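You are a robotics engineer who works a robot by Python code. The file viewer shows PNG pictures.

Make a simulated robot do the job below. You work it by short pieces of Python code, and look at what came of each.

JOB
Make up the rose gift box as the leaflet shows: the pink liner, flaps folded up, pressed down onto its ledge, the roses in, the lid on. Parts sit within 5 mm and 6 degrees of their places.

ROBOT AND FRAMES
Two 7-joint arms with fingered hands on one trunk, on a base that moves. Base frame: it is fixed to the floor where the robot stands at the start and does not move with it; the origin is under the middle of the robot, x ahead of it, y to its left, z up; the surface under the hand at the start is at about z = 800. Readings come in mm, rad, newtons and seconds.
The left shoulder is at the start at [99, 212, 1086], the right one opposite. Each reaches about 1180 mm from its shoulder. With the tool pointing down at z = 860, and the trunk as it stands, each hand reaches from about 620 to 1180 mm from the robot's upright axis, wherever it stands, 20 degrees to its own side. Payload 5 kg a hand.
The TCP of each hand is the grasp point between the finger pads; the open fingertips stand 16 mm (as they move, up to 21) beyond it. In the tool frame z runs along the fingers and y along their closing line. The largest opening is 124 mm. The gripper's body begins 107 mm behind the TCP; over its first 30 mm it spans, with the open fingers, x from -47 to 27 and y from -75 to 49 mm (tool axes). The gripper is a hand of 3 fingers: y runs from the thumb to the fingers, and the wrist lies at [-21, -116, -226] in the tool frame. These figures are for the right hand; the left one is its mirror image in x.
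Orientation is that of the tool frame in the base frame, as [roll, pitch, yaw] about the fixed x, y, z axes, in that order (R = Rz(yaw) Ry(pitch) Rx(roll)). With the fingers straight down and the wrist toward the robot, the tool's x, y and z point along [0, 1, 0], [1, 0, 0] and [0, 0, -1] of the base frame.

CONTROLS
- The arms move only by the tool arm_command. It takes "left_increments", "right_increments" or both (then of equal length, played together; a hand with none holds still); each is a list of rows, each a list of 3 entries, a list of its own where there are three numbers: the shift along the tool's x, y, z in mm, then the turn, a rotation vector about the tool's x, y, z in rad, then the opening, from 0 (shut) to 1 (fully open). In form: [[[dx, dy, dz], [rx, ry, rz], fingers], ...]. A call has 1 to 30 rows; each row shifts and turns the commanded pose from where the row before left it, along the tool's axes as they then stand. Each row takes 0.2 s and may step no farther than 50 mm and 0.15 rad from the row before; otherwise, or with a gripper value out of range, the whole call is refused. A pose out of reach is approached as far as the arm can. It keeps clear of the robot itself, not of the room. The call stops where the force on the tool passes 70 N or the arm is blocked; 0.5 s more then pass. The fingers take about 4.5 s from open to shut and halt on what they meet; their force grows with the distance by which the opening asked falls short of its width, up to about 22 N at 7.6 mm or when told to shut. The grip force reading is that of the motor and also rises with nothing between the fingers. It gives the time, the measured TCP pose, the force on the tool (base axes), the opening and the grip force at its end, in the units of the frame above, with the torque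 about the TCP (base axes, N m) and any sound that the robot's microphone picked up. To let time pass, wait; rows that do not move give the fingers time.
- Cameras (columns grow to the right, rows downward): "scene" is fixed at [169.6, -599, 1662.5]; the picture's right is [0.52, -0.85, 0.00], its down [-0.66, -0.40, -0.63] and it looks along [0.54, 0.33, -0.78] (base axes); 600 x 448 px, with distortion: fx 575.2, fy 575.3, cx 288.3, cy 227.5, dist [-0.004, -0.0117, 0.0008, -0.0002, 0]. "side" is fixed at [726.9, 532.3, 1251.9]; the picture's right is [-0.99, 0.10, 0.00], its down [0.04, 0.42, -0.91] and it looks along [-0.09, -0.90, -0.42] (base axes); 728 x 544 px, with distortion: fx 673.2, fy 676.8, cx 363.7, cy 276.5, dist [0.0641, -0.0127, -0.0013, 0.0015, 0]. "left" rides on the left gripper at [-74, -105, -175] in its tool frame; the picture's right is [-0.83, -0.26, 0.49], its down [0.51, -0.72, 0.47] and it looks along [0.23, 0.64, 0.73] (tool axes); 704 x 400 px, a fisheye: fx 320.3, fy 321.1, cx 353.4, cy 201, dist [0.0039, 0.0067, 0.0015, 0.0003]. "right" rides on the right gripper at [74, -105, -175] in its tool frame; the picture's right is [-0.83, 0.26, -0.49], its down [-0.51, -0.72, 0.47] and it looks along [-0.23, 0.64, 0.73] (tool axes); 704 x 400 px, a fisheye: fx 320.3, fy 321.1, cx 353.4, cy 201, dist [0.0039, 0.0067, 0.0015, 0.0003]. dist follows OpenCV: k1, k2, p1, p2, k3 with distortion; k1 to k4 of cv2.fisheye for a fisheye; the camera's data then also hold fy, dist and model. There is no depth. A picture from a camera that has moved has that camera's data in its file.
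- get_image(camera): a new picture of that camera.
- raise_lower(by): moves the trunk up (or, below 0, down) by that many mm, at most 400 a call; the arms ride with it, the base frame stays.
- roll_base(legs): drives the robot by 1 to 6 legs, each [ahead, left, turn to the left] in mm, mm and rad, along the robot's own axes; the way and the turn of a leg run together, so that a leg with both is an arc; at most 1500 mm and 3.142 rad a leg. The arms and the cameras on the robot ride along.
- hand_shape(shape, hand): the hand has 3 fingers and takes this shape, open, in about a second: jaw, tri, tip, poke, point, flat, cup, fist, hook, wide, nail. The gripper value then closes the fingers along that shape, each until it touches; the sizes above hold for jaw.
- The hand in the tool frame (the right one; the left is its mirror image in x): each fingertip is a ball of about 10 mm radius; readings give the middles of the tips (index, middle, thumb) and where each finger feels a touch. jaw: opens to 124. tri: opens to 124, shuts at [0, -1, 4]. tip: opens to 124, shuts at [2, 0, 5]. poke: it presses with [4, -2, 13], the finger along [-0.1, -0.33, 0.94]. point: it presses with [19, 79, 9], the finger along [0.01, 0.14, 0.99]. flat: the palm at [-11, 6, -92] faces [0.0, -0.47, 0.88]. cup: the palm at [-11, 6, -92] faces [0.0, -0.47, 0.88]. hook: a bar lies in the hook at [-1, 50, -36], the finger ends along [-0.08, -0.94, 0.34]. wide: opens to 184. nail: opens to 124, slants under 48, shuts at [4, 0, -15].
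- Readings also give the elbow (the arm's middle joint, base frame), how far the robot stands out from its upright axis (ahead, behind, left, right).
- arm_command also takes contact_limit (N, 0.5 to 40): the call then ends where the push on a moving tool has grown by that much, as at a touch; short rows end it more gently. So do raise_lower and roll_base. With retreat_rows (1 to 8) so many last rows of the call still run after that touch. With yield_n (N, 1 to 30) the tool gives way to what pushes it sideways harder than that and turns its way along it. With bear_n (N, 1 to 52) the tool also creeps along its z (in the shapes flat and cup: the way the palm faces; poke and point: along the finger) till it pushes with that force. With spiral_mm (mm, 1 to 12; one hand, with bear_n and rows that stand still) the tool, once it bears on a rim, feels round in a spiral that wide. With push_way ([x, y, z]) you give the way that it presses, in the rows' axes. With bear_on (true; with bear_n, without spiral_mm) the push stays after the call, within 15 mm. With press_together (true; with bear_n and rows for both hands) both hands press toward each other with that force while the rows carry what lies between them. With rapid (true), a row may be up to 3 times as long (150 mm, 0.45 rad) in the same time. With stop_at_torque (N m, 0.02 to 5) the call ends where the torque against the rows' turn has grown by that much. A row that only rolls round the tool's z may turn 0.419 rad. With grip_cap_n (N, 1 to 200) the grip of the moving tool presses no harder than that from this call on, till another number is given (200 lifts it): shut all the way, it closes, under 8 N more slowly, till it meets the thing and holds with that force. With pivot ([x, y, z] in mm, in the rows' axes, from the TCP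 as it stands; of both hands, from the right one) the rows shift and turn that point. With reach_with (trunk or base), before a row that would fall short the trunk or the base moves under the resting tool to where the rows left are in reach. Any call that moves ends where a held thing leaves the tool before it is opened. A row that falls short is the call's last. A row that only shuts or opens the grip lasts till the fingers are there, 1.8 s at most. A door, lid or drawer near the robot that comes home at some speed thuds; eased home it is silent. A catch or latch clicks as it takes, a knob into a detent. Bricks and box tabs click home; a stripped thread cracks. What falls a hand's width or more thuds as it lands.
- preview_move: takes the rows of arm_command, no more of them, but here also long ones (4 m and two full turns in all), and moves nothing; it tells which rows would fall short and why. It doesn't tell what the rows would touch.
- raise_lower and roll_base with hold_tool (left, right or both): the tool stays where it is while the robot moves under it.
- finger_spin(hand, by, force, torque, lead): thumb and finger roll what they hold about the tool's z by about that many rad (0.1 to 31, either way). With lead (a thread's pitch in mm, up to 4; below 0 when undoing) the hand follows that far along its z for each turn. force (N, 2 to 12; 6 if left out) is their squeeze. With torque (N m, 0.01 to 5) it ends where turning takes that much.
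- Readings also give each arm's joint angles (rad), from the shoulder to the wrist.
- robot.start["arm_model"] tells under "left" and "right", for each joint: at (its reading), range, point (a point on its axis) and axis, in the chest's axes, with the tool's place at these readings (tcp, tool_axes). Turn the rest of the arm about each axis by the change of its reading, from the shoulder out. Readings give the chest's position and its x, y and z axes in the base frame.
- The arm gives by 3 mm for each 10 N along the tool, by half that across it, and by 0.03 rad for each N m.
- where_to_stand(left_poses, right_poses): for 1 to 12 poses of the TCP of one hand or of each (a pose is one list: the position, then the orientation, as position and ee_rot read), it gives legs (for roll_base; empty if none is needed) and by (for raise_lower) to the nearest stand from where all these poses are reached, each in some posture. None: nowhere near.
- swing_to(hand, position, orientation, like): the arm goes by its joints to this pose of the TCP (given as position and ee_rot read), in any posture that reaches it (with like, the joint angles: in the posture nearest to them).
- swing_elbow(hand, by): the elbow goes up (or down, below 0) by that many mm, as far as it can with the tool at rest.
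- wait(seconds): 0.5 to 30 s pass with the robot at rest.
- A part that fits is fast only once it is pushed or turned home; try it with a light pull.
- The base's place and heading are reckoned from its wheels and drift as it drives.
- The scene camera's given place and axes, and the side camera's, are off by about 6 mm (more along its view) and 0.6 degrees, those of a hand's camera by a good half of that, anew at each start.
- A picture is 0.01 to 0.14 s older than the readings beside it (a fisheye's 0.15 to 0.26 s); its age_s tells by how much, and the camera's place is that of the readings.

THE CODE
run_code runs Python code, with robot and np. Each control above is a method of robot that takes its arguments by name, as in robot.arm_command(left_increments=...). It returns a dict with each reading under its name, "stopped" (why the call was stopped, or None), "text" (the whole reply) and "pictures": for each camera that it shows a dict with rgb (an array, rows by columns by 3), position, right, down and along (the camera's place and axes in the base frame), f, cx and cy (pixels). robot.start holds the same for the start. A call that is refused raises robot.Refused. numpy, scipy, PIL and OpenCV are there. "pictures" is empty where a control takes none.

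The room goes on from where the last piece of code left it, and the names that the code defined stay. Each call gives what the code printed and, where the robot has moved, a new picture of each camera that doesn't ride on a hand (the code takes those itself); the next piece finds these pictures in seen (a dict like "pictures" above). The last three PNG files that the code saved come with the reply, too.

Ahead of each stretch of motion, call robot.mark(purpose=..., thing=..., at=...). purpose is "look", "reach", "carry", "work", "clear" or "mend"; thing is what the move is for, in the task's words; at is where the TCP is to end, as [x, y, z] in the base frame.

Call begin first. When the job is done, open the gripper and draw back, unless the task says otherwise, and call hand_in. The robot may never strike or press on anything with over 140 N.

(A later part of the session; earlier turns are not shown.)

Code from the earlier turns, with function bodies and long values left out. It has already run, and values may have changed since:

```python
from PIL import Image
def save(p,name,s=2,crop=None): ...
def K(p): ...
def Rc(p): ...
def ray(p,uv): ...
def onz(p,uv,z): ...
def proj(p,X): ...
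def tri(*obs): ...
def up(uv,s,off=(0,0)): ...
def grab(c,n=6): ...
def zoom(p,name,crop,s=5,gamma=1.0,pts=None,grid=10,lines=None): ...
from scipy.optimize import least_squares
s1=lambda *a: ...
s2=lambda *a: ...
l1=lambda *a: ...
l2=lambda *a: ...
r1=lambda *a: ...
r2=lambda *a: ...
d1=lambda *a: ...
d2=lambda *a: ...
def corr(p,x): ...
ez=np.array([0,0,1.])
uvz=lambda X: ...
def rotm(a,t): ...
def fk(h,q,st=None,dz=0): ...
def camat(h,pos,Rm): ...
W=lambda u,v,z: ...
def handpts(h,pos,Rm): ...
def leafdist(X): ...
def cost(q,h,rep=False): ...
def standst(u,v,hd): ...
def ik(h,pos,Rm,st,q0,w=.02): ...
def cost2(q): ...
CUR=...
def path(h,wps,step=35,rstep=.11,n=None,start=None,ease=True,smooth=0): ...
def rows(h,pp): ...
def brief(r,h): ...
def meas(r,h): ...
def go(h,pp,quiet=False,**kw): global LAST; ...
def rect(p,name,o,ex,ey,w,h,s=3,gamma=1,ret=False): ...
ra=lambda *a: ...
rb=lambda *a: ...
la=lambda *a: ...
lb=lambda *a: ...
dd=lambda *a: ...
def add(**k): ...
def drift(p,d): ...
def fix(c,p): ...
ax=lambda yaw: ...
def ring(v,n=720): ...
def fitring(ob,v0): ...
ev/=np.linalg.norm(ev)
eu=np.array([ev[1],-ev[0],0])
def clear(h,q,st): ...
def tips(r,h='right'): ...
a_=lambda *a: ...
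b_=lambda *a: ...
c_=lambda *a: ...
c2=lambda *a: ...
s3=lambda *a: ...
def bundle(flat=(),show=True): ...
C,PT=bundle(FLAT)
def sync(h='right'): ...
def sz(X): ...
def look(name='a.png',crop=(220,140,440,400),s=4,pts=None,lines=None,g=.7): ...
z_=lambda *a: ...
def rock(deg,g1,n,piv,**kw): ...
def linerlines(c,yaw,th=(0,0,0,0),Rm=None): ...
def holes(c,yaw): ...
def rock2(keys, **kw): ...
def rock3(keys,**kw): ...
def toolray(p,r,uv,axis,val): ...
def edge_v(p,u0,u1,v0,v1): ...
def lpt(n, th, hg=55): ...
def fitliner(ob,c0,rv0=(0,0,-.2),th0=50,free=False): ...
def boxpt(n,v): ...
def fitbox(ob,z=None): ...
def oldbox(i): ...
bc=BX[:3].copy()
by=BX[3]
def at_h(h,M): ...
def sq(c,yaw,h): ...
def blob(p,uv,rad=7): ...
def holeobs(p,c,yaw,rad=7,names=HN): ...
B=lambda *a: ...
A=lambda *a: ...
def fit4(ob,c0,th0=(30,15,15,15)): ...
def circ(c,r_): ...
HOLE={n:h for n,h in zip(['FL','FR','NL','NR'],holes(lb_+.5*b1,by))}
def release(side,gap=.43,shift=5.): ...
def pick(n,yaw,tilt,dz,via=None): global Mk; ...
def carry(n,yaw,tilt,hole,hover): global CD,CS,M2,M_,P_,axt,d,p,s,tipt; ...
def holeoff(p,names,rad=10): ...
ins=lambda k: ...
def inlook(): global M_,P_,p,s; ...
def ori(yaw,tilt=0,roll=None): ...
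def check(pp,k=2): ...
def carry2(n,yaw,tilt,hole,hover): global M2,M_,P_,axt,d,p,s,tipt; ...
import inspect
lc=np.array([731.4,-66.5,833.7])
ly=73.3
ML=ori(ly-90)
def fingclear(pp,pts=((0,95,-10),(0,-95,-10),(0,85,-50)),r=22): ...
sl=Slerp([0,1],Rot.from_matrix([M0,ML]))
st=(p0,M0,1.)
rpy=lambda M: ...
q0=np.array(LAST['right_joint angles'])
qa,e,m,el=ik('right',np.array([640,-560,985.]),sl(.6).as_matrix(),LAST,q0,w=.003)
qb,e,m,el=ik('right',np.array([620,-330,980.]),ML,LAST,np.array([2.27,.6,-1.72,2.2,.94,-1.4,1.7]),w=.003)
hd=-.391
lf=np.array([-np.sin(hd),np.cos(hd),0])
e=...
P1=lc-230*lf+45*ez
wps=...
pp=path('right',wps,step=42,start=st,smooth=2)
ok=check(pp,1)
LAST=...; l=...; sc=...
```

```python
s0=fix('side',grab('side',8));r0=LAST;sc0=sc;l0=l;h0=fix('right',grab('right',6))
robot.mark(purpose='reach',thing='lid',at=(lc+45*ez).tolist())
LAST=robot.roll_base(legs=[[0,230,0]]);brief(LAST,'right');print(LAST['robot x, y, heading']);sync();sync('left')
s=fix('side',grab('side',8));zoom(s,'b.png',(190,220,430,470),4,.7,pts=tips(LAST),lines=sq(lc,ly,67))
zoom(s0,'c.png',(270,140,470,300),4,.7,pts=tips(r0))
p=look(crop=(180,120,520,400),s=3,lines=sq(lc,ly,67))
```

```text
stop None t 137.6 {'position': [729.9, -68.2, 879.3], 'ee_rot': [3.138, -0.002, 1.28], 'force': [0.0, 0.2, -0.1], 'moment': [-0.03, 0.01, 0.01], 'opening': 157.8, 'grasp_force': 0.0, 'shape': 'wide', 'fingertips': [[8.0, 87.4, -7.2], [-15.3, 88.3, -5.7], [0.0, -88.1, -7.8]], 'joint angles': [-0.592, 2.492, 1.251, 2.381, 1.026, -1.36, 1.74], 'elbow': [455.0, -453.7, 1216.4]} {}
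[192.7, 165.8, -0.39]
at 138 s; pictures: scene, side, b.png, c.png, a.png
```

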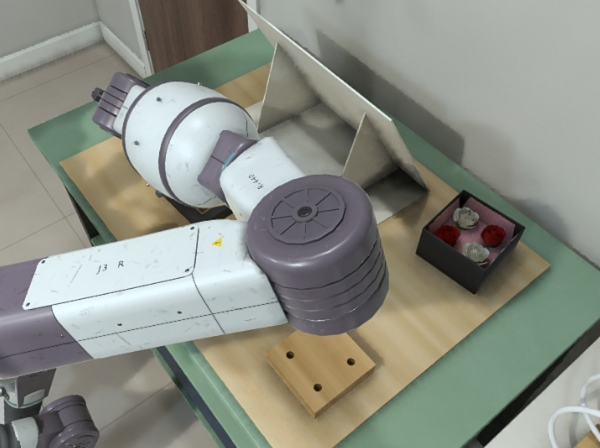

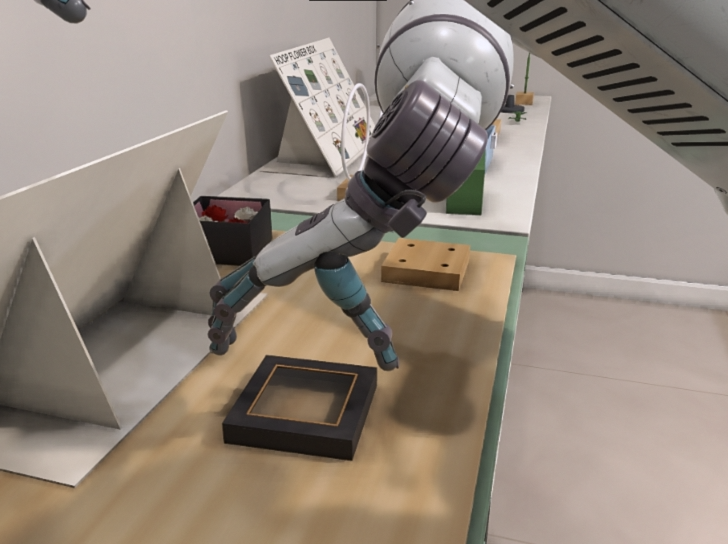

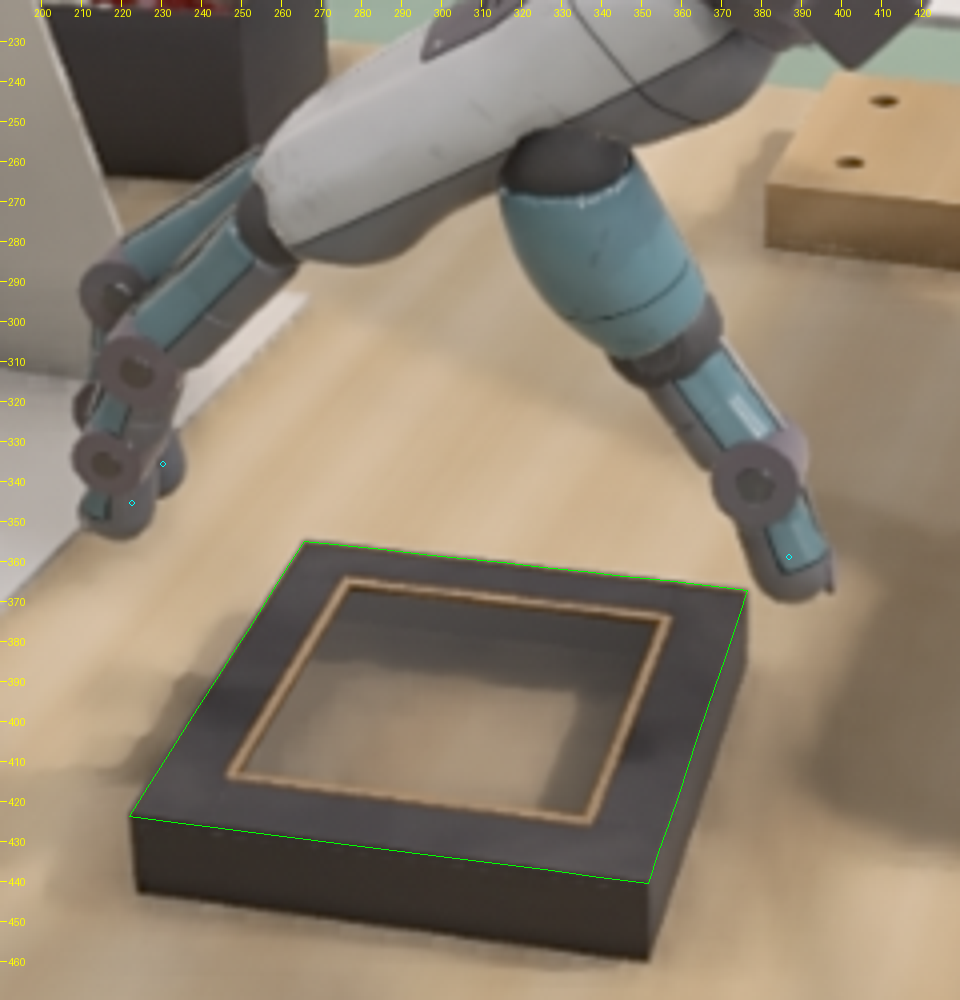

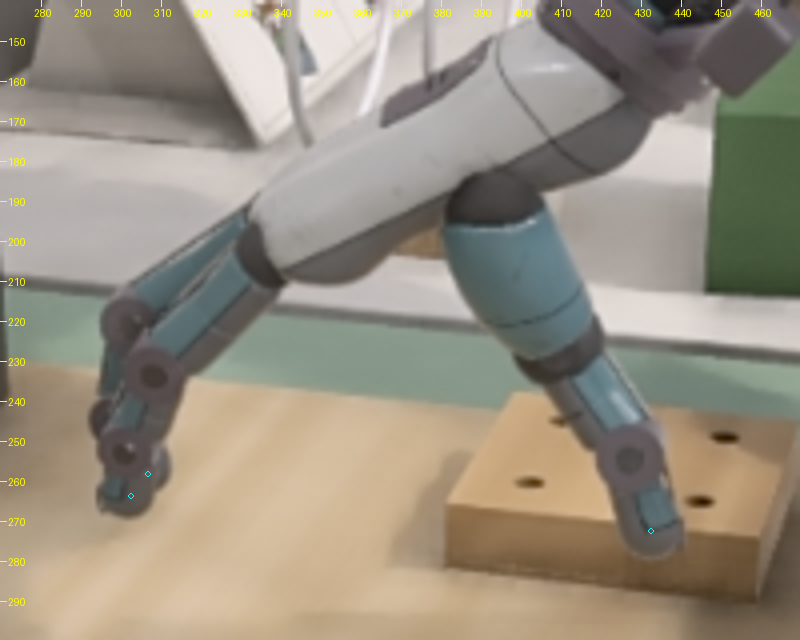

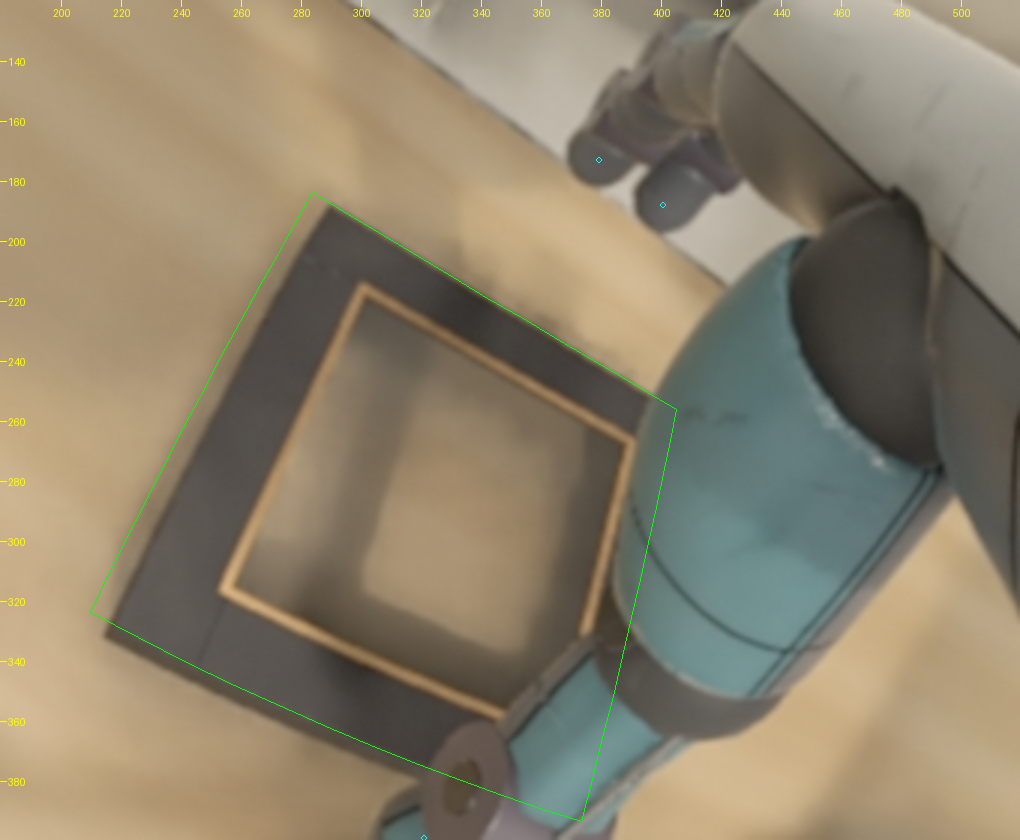

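```python
from scipy.ndimage import map_coordinates,gaussian_filter1d
def epts(p,a,b,kind='edge',w=3,n=14,t0=.08,t1=.92,thr=2.):
    g=np.asarray(p['rgb'],float).mean(2);out=[]
    for t in np.linspace(t0,t1,n):
        X=a+(b-a)*t;u,u2=proj(p,[X,X+(b-a)*.01]);d=(u2-u)/np.linalg.norm(u2-u);nn=np.array([-d[1],d[0]])
        if not(w+1<u[0]<g.shape[1]-w-2 and w+1<u[1]<g.shape[0]-w-2): continue
        ks=np.arange(-w,w+.01,.1)
        pr=np.mean([map_coordinates(g,(u+j*d+ks[:,None]*nn)[:,::-1].T,order=1) for j in(-1.5,-.75,0,.75,1.5)],0)
        v=np.abs(gaussian_filter1d(pr,6,order=1,mode='nearest'))*10 if kind=='edge' else -gaussian_filter1d(pr-pr.mean(),12,order=2,mode='nearest')*100
        i=v.argmax()
        if 3<i<len(ks)-4 and v[i]>thr: out.append(u+ks[i]*nn)
    return np.array(out).reshape(-1,2)
def ldist(p,a,b,uv):
    q=proj(p,np.linspace(a,b,40));o=[]
    for u in uv:
        i=min(np.linalg.norm(q-u,axis=1).argmin(),38);d=q[i+1]-q[i];d=d/np.linalg.norm(d);o.append(d[0]*(u-q[i])[1]-d[1]*(u-q[i])[0])
    return np.array(o)
def sq3(c,M,h,z=0):  # M columns: far,left,up ; edges far,right,near,left
    P_=[c+M@[i*h,j*h,z] for i,j in((1,1),(1,-1),(-1,-1),(-1,1))];return dict(zip('frnl',zip(P_,P_[1:]+P_[:1])))
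Myaw=lambda y:np.c_[ax(y)[0],ax(y)[1],ez]
def lidedges(c,M,H=66.8,G=46.5,T=24):
    E={}
    for k,v in sq3(c,M,H).items():E['t'+k]=v
    for k,v in sq3(c,M,H,-T).items():E['b'+k]=v
    for k,v in sq3(c,M,G,.2).items():E['g'+k]=v
    for k,(i,j) in dict(fl=(1,1),fr=(1,-1),nr=(-1,-1),nl=(-1,1)).items():E['v'+k]=(c+M@[i*H,j*H,0],c+M@[i*H,j*H,-T])
    return E
def efit(model,x0,obs,prior=None,ws=(4,3,2.5)):
    x=np.array(x0,float)
    for w in ws:
        E=model(x);D=[(p,k,epts(p,*E[k],'ridge' if k[0]=='g' else 'edge',w=w+(1 if k[0]=='g' else 0),t0=t0,t1=t1)) for p,k,t0,t1 in obs]
        def f(x):
            E=model(x);return np.concatenate([ldist(p,*E[k],uv) for p,k,uv in D]+([prior(x)] if prior else []))
        x=least_squares(f,x,loss='soft_l1',f_scale=.3,diff_step=None,x_scale='jac').x
    E=model(x);print([(k,len(uv),round(float(np.median(ldist(p,*E[k],uv))),2) if len(uv) else None) for p,k,uv in D]);return x
sS=fix('scene',dict(robot.start['pictures']['scene']))
gm=onz(s,up((223,413),6,(210,345)),833.7);print((gm-lc)@Myaw(ly))
F=(.1,.9)
x=efit(lambda x:lidedges(lc+x[:3],Myaw(ly+x[3]),x[4],x[5],x[6]),[0,0,0,0,67,46,24],[(s,k,*F) for k in('tf','tr','bl','gf','gr','gn','gl','bn','vfl','vnr')]+[(sS,k,*F) for k in('tf','tl','bn','br','gf','gr','gn','gl')]);print(x.round(2).tolist());xl=x
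g1=onz(p,up((362,289),3,(180,120)),833.7);g2=onz(p,up((226,590),3,(180,120)),833.7);g3=onz(p,up((631,442),3,(180,120)),833.7)
d0=(g2+g3)/2-lc;print(d0,np.linalg.norm(g1-g2),np.linalg.norm(g1-g3))
y=efit(lambda x:lidedges(lc+x[:3],Myaw(ly+x[3]),*xl[4:]),[*d0,0],[(p,'tf',.05,.75),(p,'tl',*F),(p,'gf',*F),(p,'gl',*F),(p,'gn',.4,.92),(p,'gr',.08,.5)]);print(y.round(2).tolist())
```

```text
[48.6 45.9  0. ]
[('tf', 14, -0.09), ('tr', 14, 0.3), ('bl', 14, 0.1), ('gf', 14, -0.29), ('gr', 14, 0.0), ('gn', 14, -0.08), ('gl', 14, 0.37), ('bn', 14, -0.0), ('vfl', 14, 0.19), ('vnr', 14, 0.15), ('tf', 14, 0.35), ('tl', 14, 0.3), ('bn', 14, -0.35), ('br', 14, -0.09), ('gf', 14, 0.41), ('gr', 14, 0.76), ('gn', 14, -0.39), ('gl', 14, 0.0)]
[-0.02, 1.05, 1.66, -0.14, 66.93, 47.13, 24.97]
[-1.7 -5.8  0. ] 93.88513014909083 94.57406622225808
[('tf', 14, 0.4), ('tl', 14, -1.0), ('gf', 14, -0.1), ('gl', 14, 0.45), ('gn', 14, 0.1), ('gr', 14, -0.1)]
[-1.81, -4.94, 0.8, -0.09]
at 138 s; pictures: none, as the robot has not moved
```

```python
dd=np.array([-1.8,-6.,0]);C['d']=np.array(C['d'])+dd;bc0=bc.copy();bc=bc+dd
HOLE={k:v+dd for k,v in HOLE.items()}
lc=lc+y[:3];ly=ly+y[3];LH,LG,LT=67.,47.1,25.
MG=ori(ly-90,2);PG=np.r_[lc[:2],824.]
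robot.mark(purpose='reach',thing='lid',at=PG.tolist())
pp=path('right',[(PG+22*ez,MG,.85),(PG,MG,.83)],step=14,smooth=1)
pp+=[(PG,MG,g_) for g_ in(.79,.75,.71,.67,.63,.6,.6)]
r=go('right',pp,grip_cap_n=14)
s=fix('side',grab('side',8));zoom(s,'b.png',(190,300,430,470),4,.7,pts=tips(LAST),lines=sq(lc,ly,67))
p=look(crop=(180,120,520,400),s=3,lines=sq(lc,ly,67))
```

```text
stop None t 142.3 {'position': [729.3, -67.8, 825.1], 'ee_rot': [3.11, 0.003, 1.28], 'force': [-1.5, 1.0, 2.4], 'mean force': [-0.38, 0.1, 0.72], 'moment': [0.03, 0.05, 0.07], 'opening': 134.4, 'grasp_force': 13.8, 'shape': 'wide', 'fingertips': [[8.3, 77.0, -0.1], [-16.5, 76.0, 2.0], [-0.1, -73.1, 1.2]], 'touch': [[8.8, 69.6, -5.9], [-15.9, 68.1, 2.4], [0.4, -64.5, -6.3]], 'joint angles': [-0.677, 2.505, 1.176, 2.393, 0.852, -1.361, 1.808], 'elbow': [470.0, -452.3, 1183.6]} {}
at 142 s; pictures: scene, side, b.png, a.png
```

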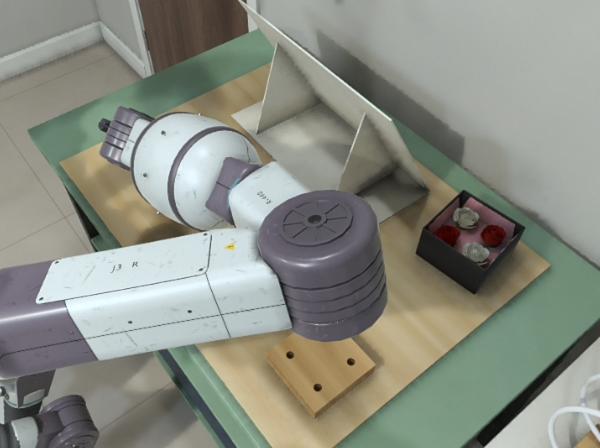

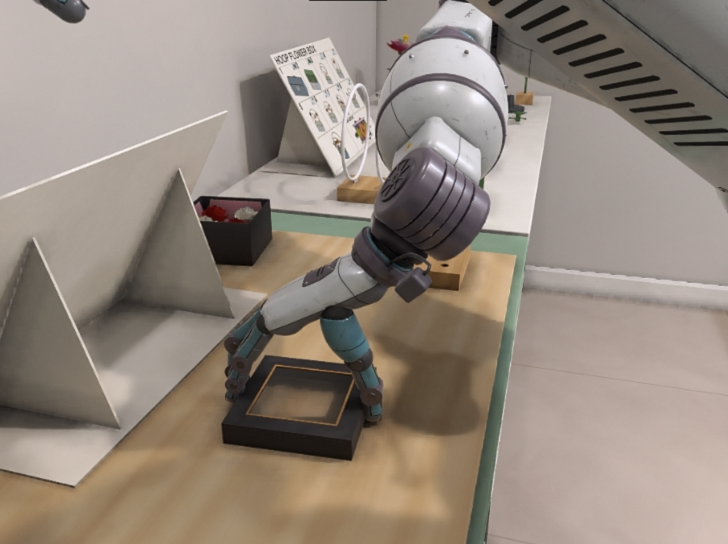

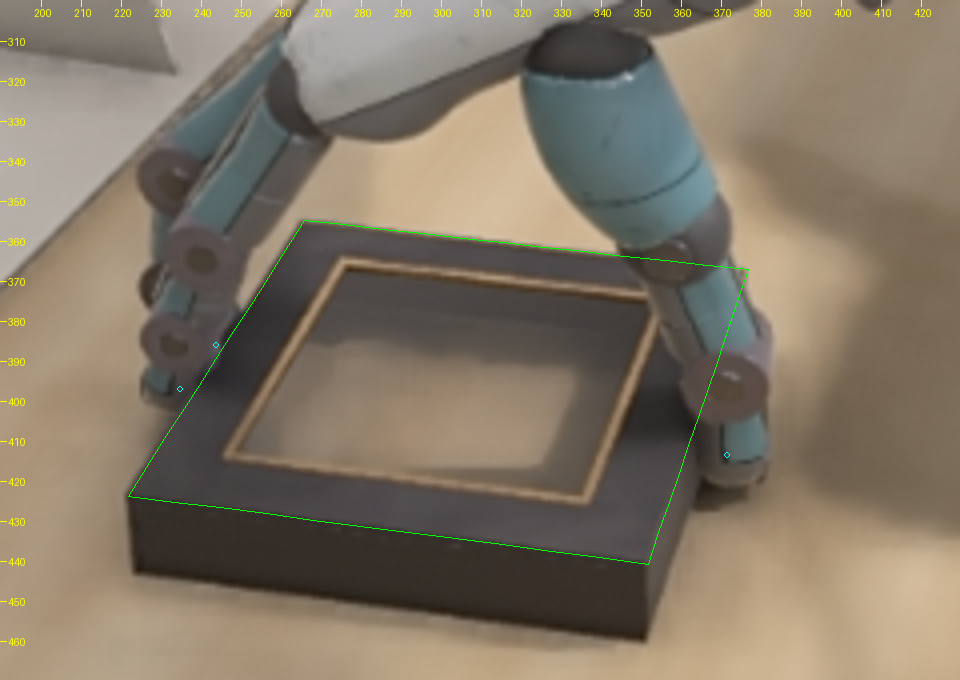

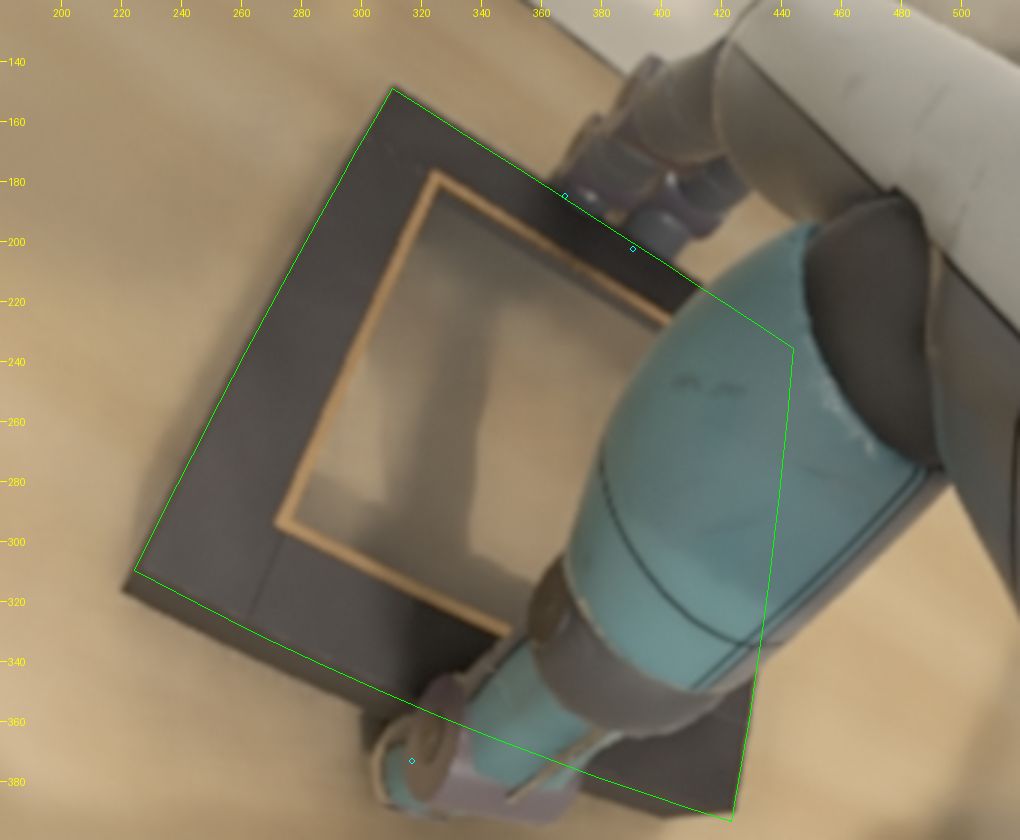

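```python
p=fix('right',grab('right',8));pG=p;rG=LAST
HOBS=lambda p:[(p,'tf',.05,.3),(p,'tl',*F),(p,'gf',.08,.7),(p,'gl',*F),(p,'gn',.45,.92)]
y=efit(lambda x:lidedges(lc+x[:3],Myaw(ly+x[3]),LH,LG,LT),[0,0,0,0],HOBS(p)+[(p,'bn',.68,.95)]);print(y.round(2).tolist())
y2=efit(lambda x:lidedges(lc+[x[0],x[1],.85],Myaw(ly+x[2]),LH,LG,LT),[0,0,0],[(s,'bl',*F),(s,'gf',*F),(s,'gl',*F),(s,'gr',.1,.8),(s,'gn',.2,.9),(s,'vfl',*F),(s,'tr',.05,.6)]);print(y2.round(2).tolist())
Pg,Mg=meas(LAST,'right')
Lp=Mg.T@(lc+y[:3]-Pg);LM=Mg.T@Myaw(ly+(y[3]+y2[2])/2);print(Lp,LM.round(3).tolist())
def tool_for(c,M): Mt=M@LM.T;return (c-Mt@Lp,Mt)
sync()
PH,MH=tool_for(bc+ez*(LT+14),Myaw(by));print(PH)
wps=[(Pg+[0,0,25],Mg),((715,-100,885),Mg),((655,-250,915),Mg),((645,-400,935),MH),((730,-520,950),MH),(PH+[-20,0,22],MH),(PH,MH)]
pp=path('right',wps,step=34,smooth=2)
print(check(pp,2),fingclear(pp),fingclear(pp,[(i*67,j*67,k) for i in(-1,0,1) for j in(-1,0,1) for k in(-9,16)],0))
```

```text
[('tf', 14, 0.2), ('tl', 14, -0.71), ('gf', 14, -0.29), ('gl', 14, 0.65), ('gn', 13, -0.2), ('bn', 14, 0.19)]
[1.55, 0.4, 0.59, 0.09]
[('bl', 14, 0.1), ('gf', 14, -0.21), ('gl', 14, 0.15), ('gr', 14, 0.0), ('gn', 14, -0.19), ('vfl', 14, 0.0), ('tr', 14, 0.4)]
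[0.97, -0.25, 0.11]
[-2.6  3.  -9.9] [[-0.001, 1.0, -0.003], [1.0, 0.001, 0.032], [0.032, -0.003, -0.999]]
[ 854.7 -543.6  912.8]
{'leaf': 63, 'hoop': 187, 'green': 254, 'wall': 74, 'low': 1034} 21 every row is in reach
True 101 79
at 142 s; pictures: scene, side
```

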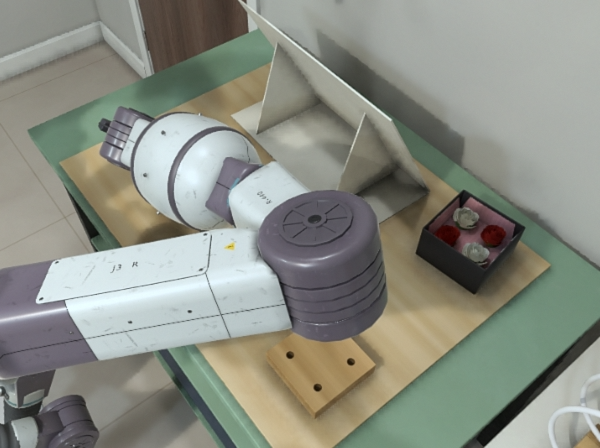

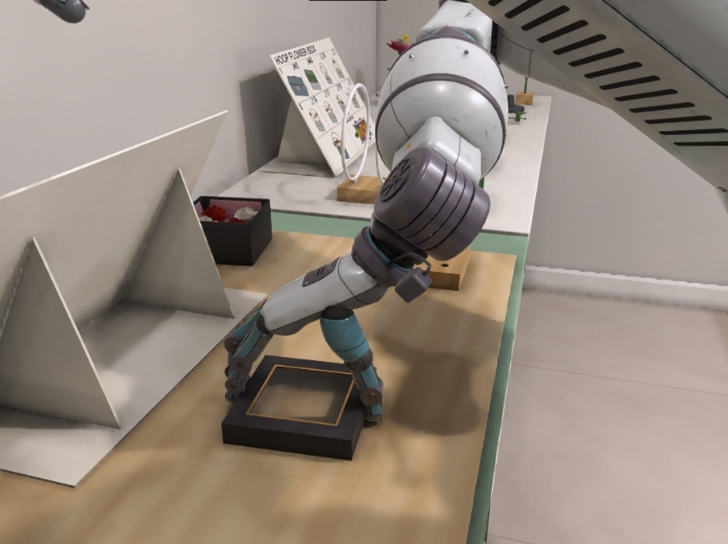

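```python
scB=fix('scene',grab('scene',10));sB=fix('side',grab('side',10))
PH,MH=tool_for(bc+ez*(LT+20),Myaw(by))
wps=[(Pg+[0,0,25],Mg),((715,-100,885),Mg),((660,-250,915),Mg),((655,-400,935),MH),((735,-515,948),MH),(PH+[-20,0,18],MH),(PH,MH)]
pp=[(Pg+ez*4,Mg,.6)]+path('right',wps,step=34,smooth=2,start=(Pg+ez*4,Mg,.6))
if check(pp,2):
    robot.mark(purpose='carry',thing='lid',at=(PH-ez*42).tolist())
    r=go('right',pp)
def lidnow(): P_,M_=meas(LAST,'right');return P_+M_@Lp,M_@LM
def boxedges(c,M,H=62,T=74.5): return {k:v for k,v in lidedges(c,M,H,1,T).items() if k[0]!='g'}
def lidlook():
    global p,s
    E=lidedges(*lidnow(),LH,LG,LT);B=boxedges(bc,Myaw(by))
    s=fix('side',grab('side',10));zoom(s,'b.png',(180,150,290,275),8,.6,lines=[E[k] for k in('tr','tn','tl','bl','bn','vnr','vnl')]+[B[k] for k in('vnr','vnl','bl','bn')])
    p=fix('right',grab('right',8));zoom(p,'a.png',(180,120,520,400),3.4,.6,grid=20,lines=[E[k] for k in('tf','tl','gf','gl','gn','bn')]+[B[k] for k in('vnr','vnl','bn','tf','tr')])
lidlook();zoom(s,'c.png',(180,150,290,275),8,.6);print(lidnow())
```

```text
{'leaf': 63, 'hoop': 190, 'green': 257, 'wall': 74, 'low': 1017} 22 every row is in reach
stop None t 147.3 {'position': [853.0, -547.0, 918.4], 'ee_rot': [3.103, 0.001, 1.331], 'force': [0.0, 0.4, -0.3], 'moment': [-0.02, -0.02, 0.01], 'opening': 134.9, 'grasp_force': 13.9, 'shape': 'wide', 'fingertips': [[8.7, 76.6, -0.4], [-16.5, 76.0, 2.0], [-0.3, -73.8, 0.8]], 'touch': [[8.9, 67.9, -6.0], [-15.9, 68.2, 2.4], [0.2, -65.3, -6.8]], 'joint angles': [-0.569, 2.089, 1.145, 1.555, 1.494, -0.834, 0.417], 'elbow': [286.9, -532.2, 1172.7]} {}
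(array([ 854.9, -550.1,  928.4]), array([[ 1. ,  0.2, -0. ],
       [-0.2,  1. , -0. ],
       [ 0. ,  0. ,  1. ]]))
at 147 s; pictures: scene, side, b.png, a.png, c.png
```

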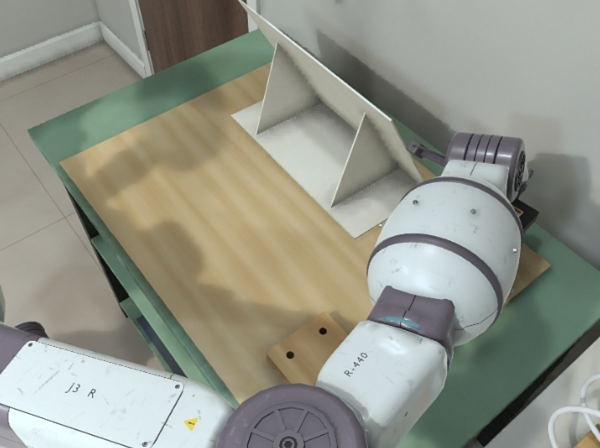

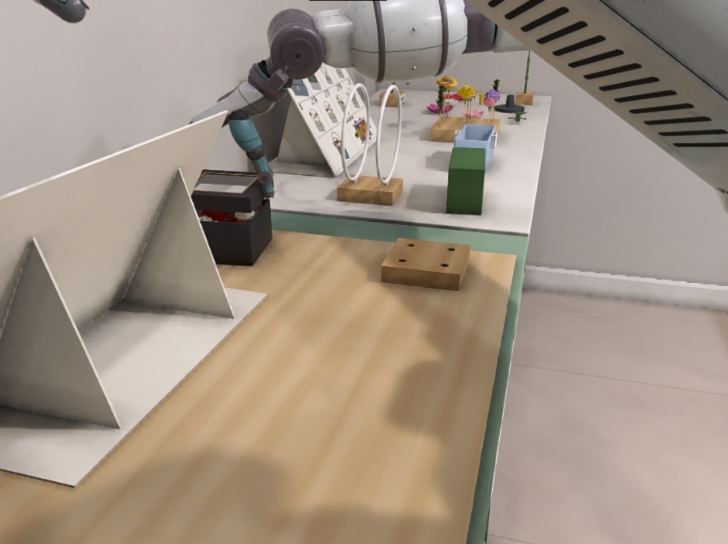

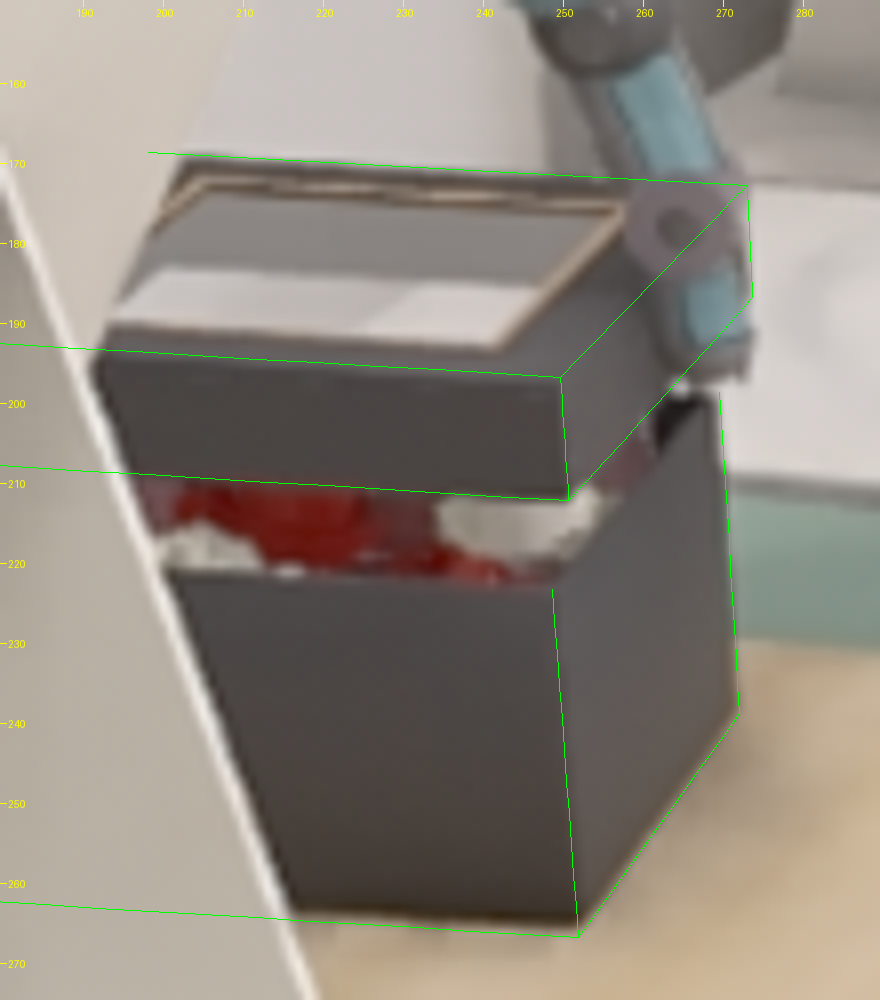

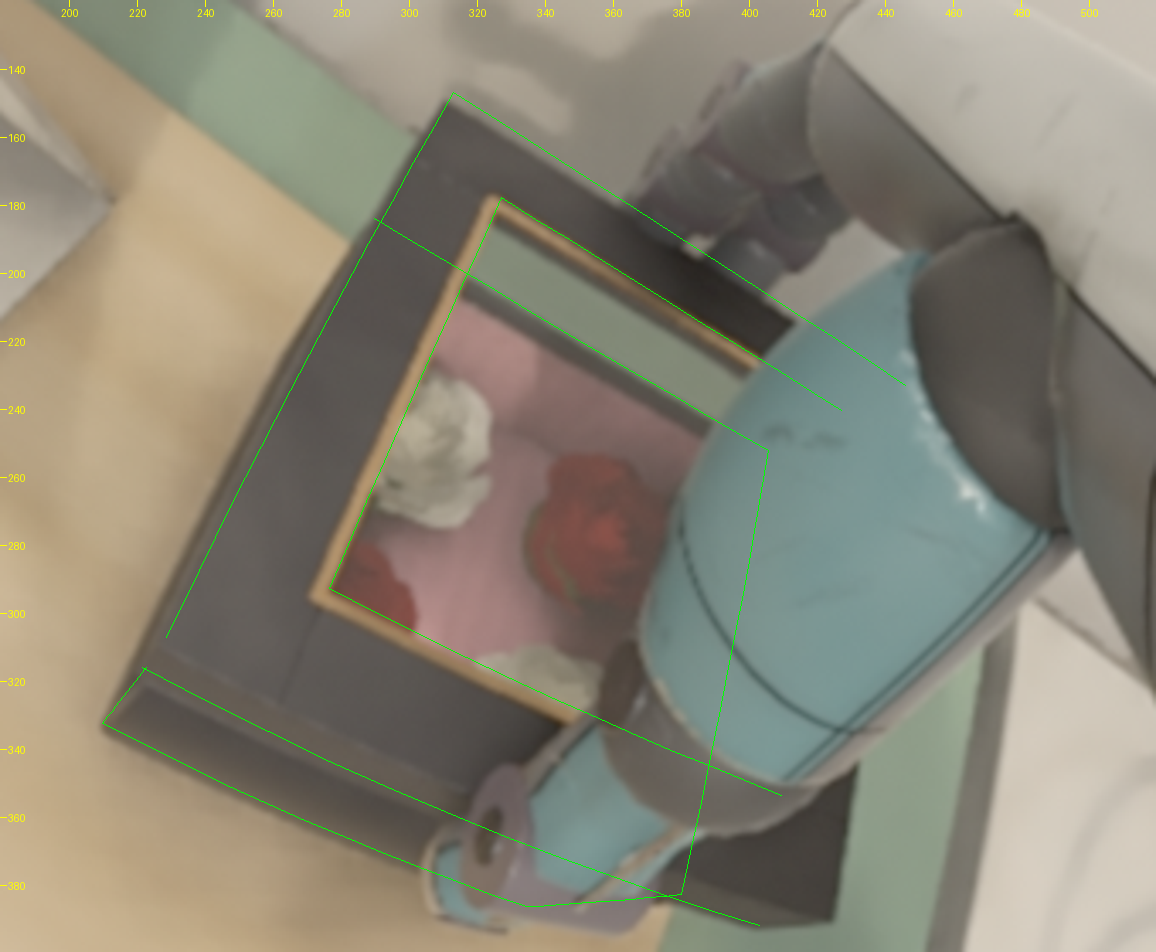

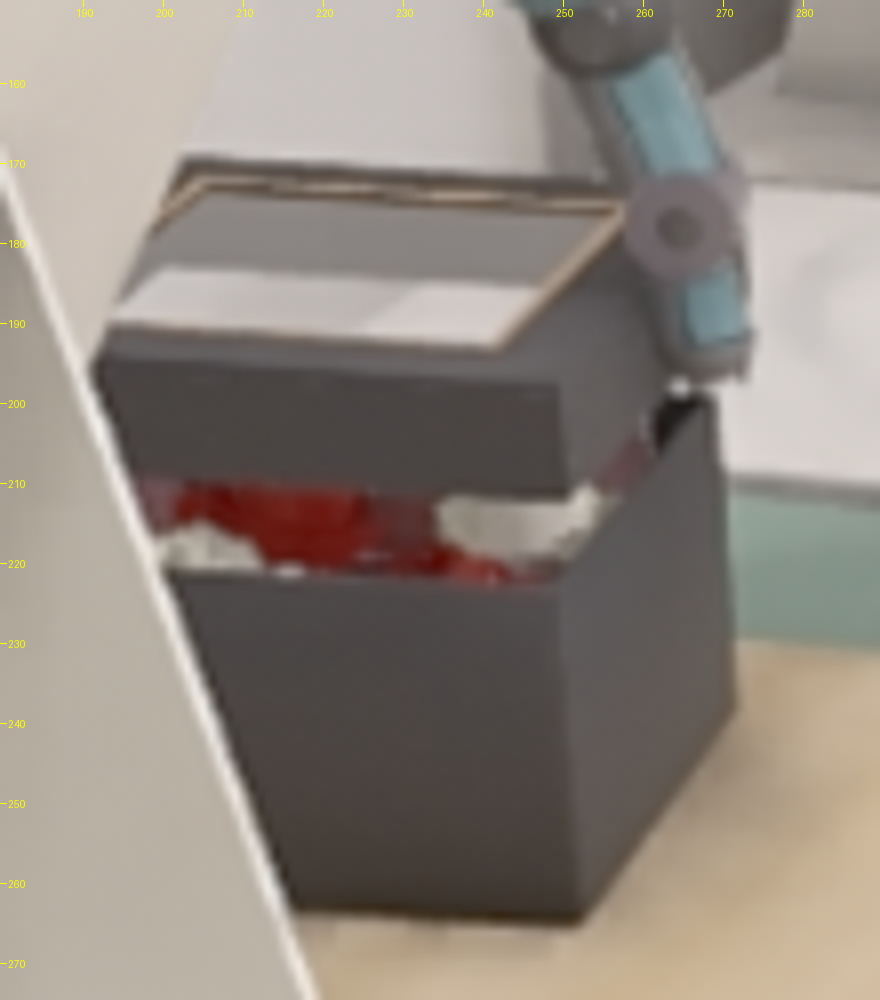

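```python
for pic,rr in((pG,rG),(p,LAST)):
    P_,M_=meas(rr,'right');print((M_.T@(pic['position']-P_)).round(2).tolist(),(M_.T@Rc(pic)).round(4).tolist())
zoom(pG,'a.png',(195,135,345,345),5,.6);zoom(p,'b.png',(195,135,345,345),5,.6)
l=fix('left',grab('left',4));zoom(l,'c.png',(0,0,704,400),1.6,.7,grid=50)
```

```text
[71.82, -103.93, -177.53] [[-0.8283, -0.5103, -0.2313], [0.2613, -0.7171, 0.6462], [-0.4956, 0.4748, 0.7273]]
[73.86, -104.37, -176.98] [[-0.8289, -0.5085, -0.2331], [0.2602, -0.7194, 0.6441], [-0.4952, 0.4732, 0.7286]]
at 147 s; pictures: a.png, b.png, c.png
```

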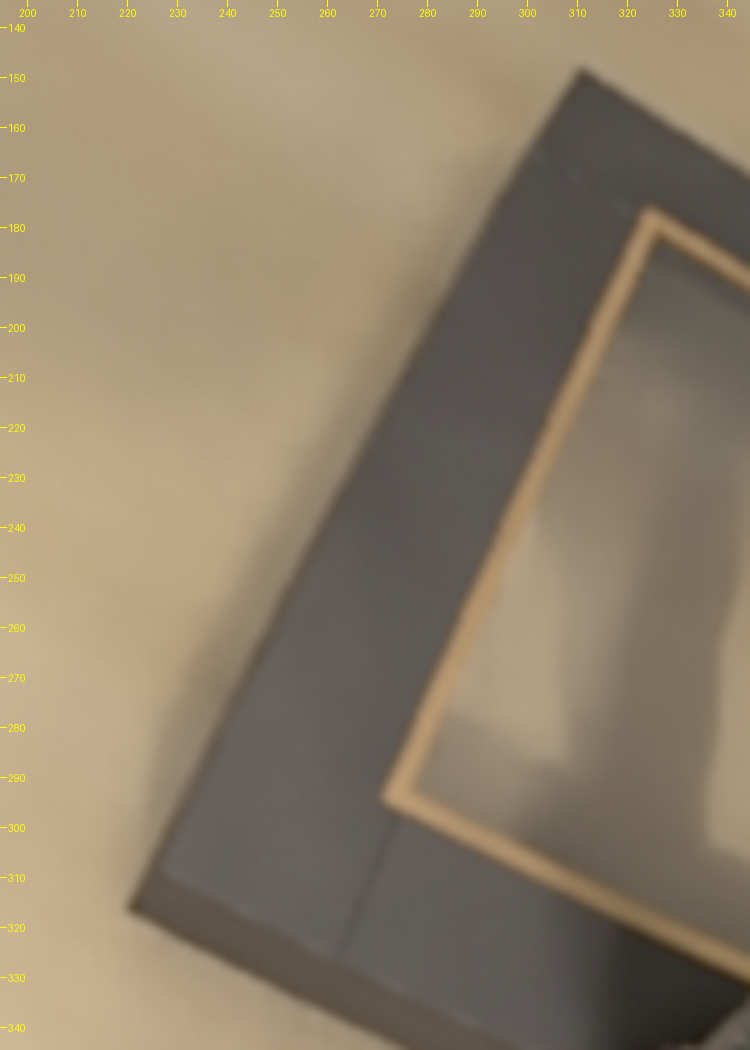

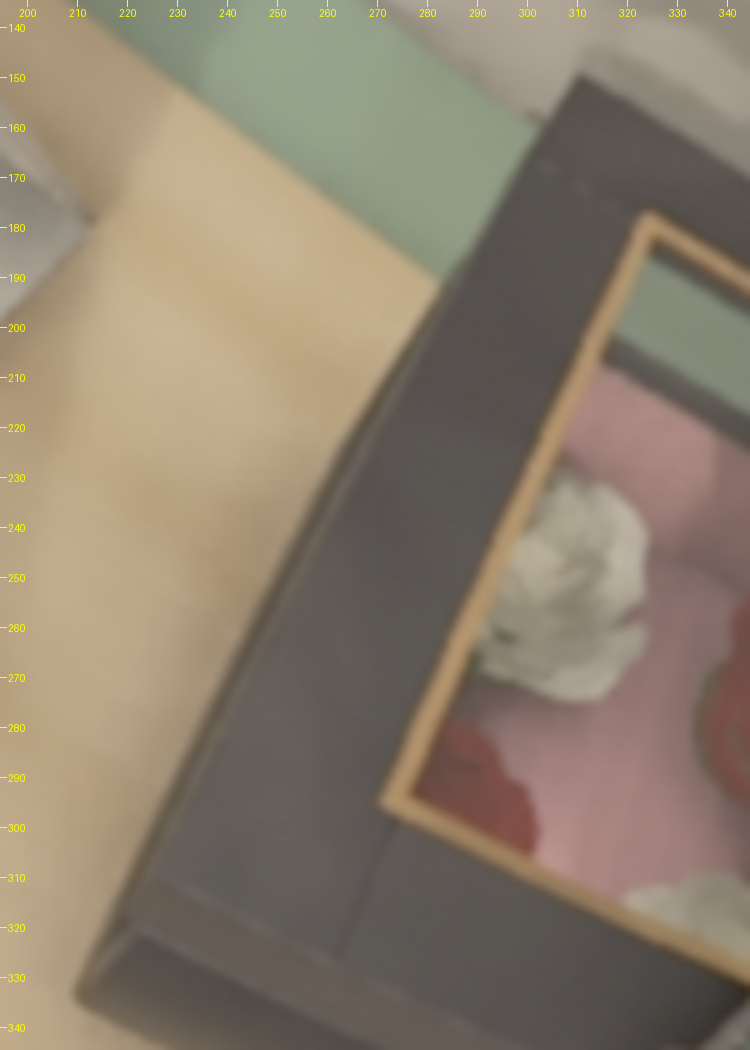

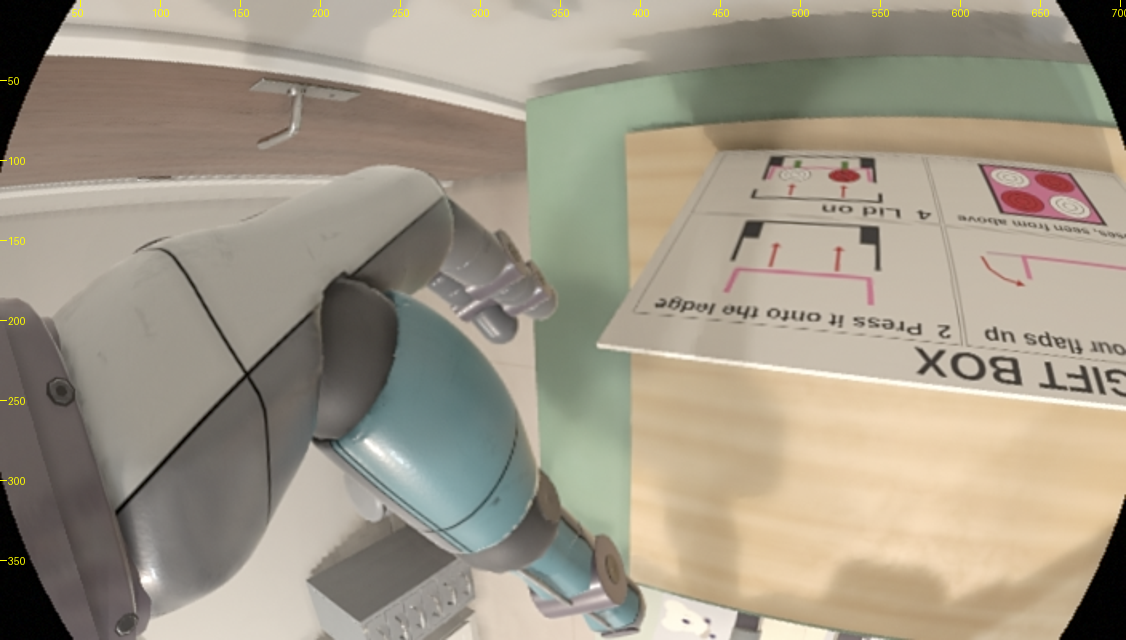

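```python
np.set_printoptions(precision=2,suppress=True)
def lin(p): q=dict(p);q['rgb']=(np.asarray(p['rgb'],float)/255)**2.2*2500;return q
scl,sl_=lin(scB),lin(sB)
xb=efit(lambda x:boxedges(bc+x[:3],Myaw(by+x[3]),x[4],x[5]),[0,0,0,0,62,74],[(scl,k,*F) for k in('tf','tl','bn','vnl')]+[(scl,'tn',.25,.8),(scl,'br',.4,.9),(scl,'vfr',.05,.45),(sl_,'tr',*F),(sl_,'tl',.15,.65),(sl_,'bl',.05,.45),(sl_,'vnr',*F),(sl_,'bn',*F),(sl_,'vnl',*F)],ws=(3,2.5,2));print(xb)
zoom(p,'a.png',(360,310,460,400),10,.55)
zoom(p,'b.png',(200,270,290,360),10,.55)
```

```text
[('tf', 14, 0.09), ('tl', 14, -0.1), ('bn', 14, -0.2), ('vnl', 14, 0.0), ('tn', 14, 0.65), ('br', 14, 1.04), ('vfr', 14, -0.3), ('tr', 14, 0.01), ('tl', 14, -0.06), ('bl', 14, -0.01), ('vnr', 14, 0.16), ('bn', 14, 0.1), ('vnl', 14, -0.05)]
[ 0.11 -0.94 -0.03  0.55 62.6  73.92]
at 147 s; pictures: a.png, b.png
```

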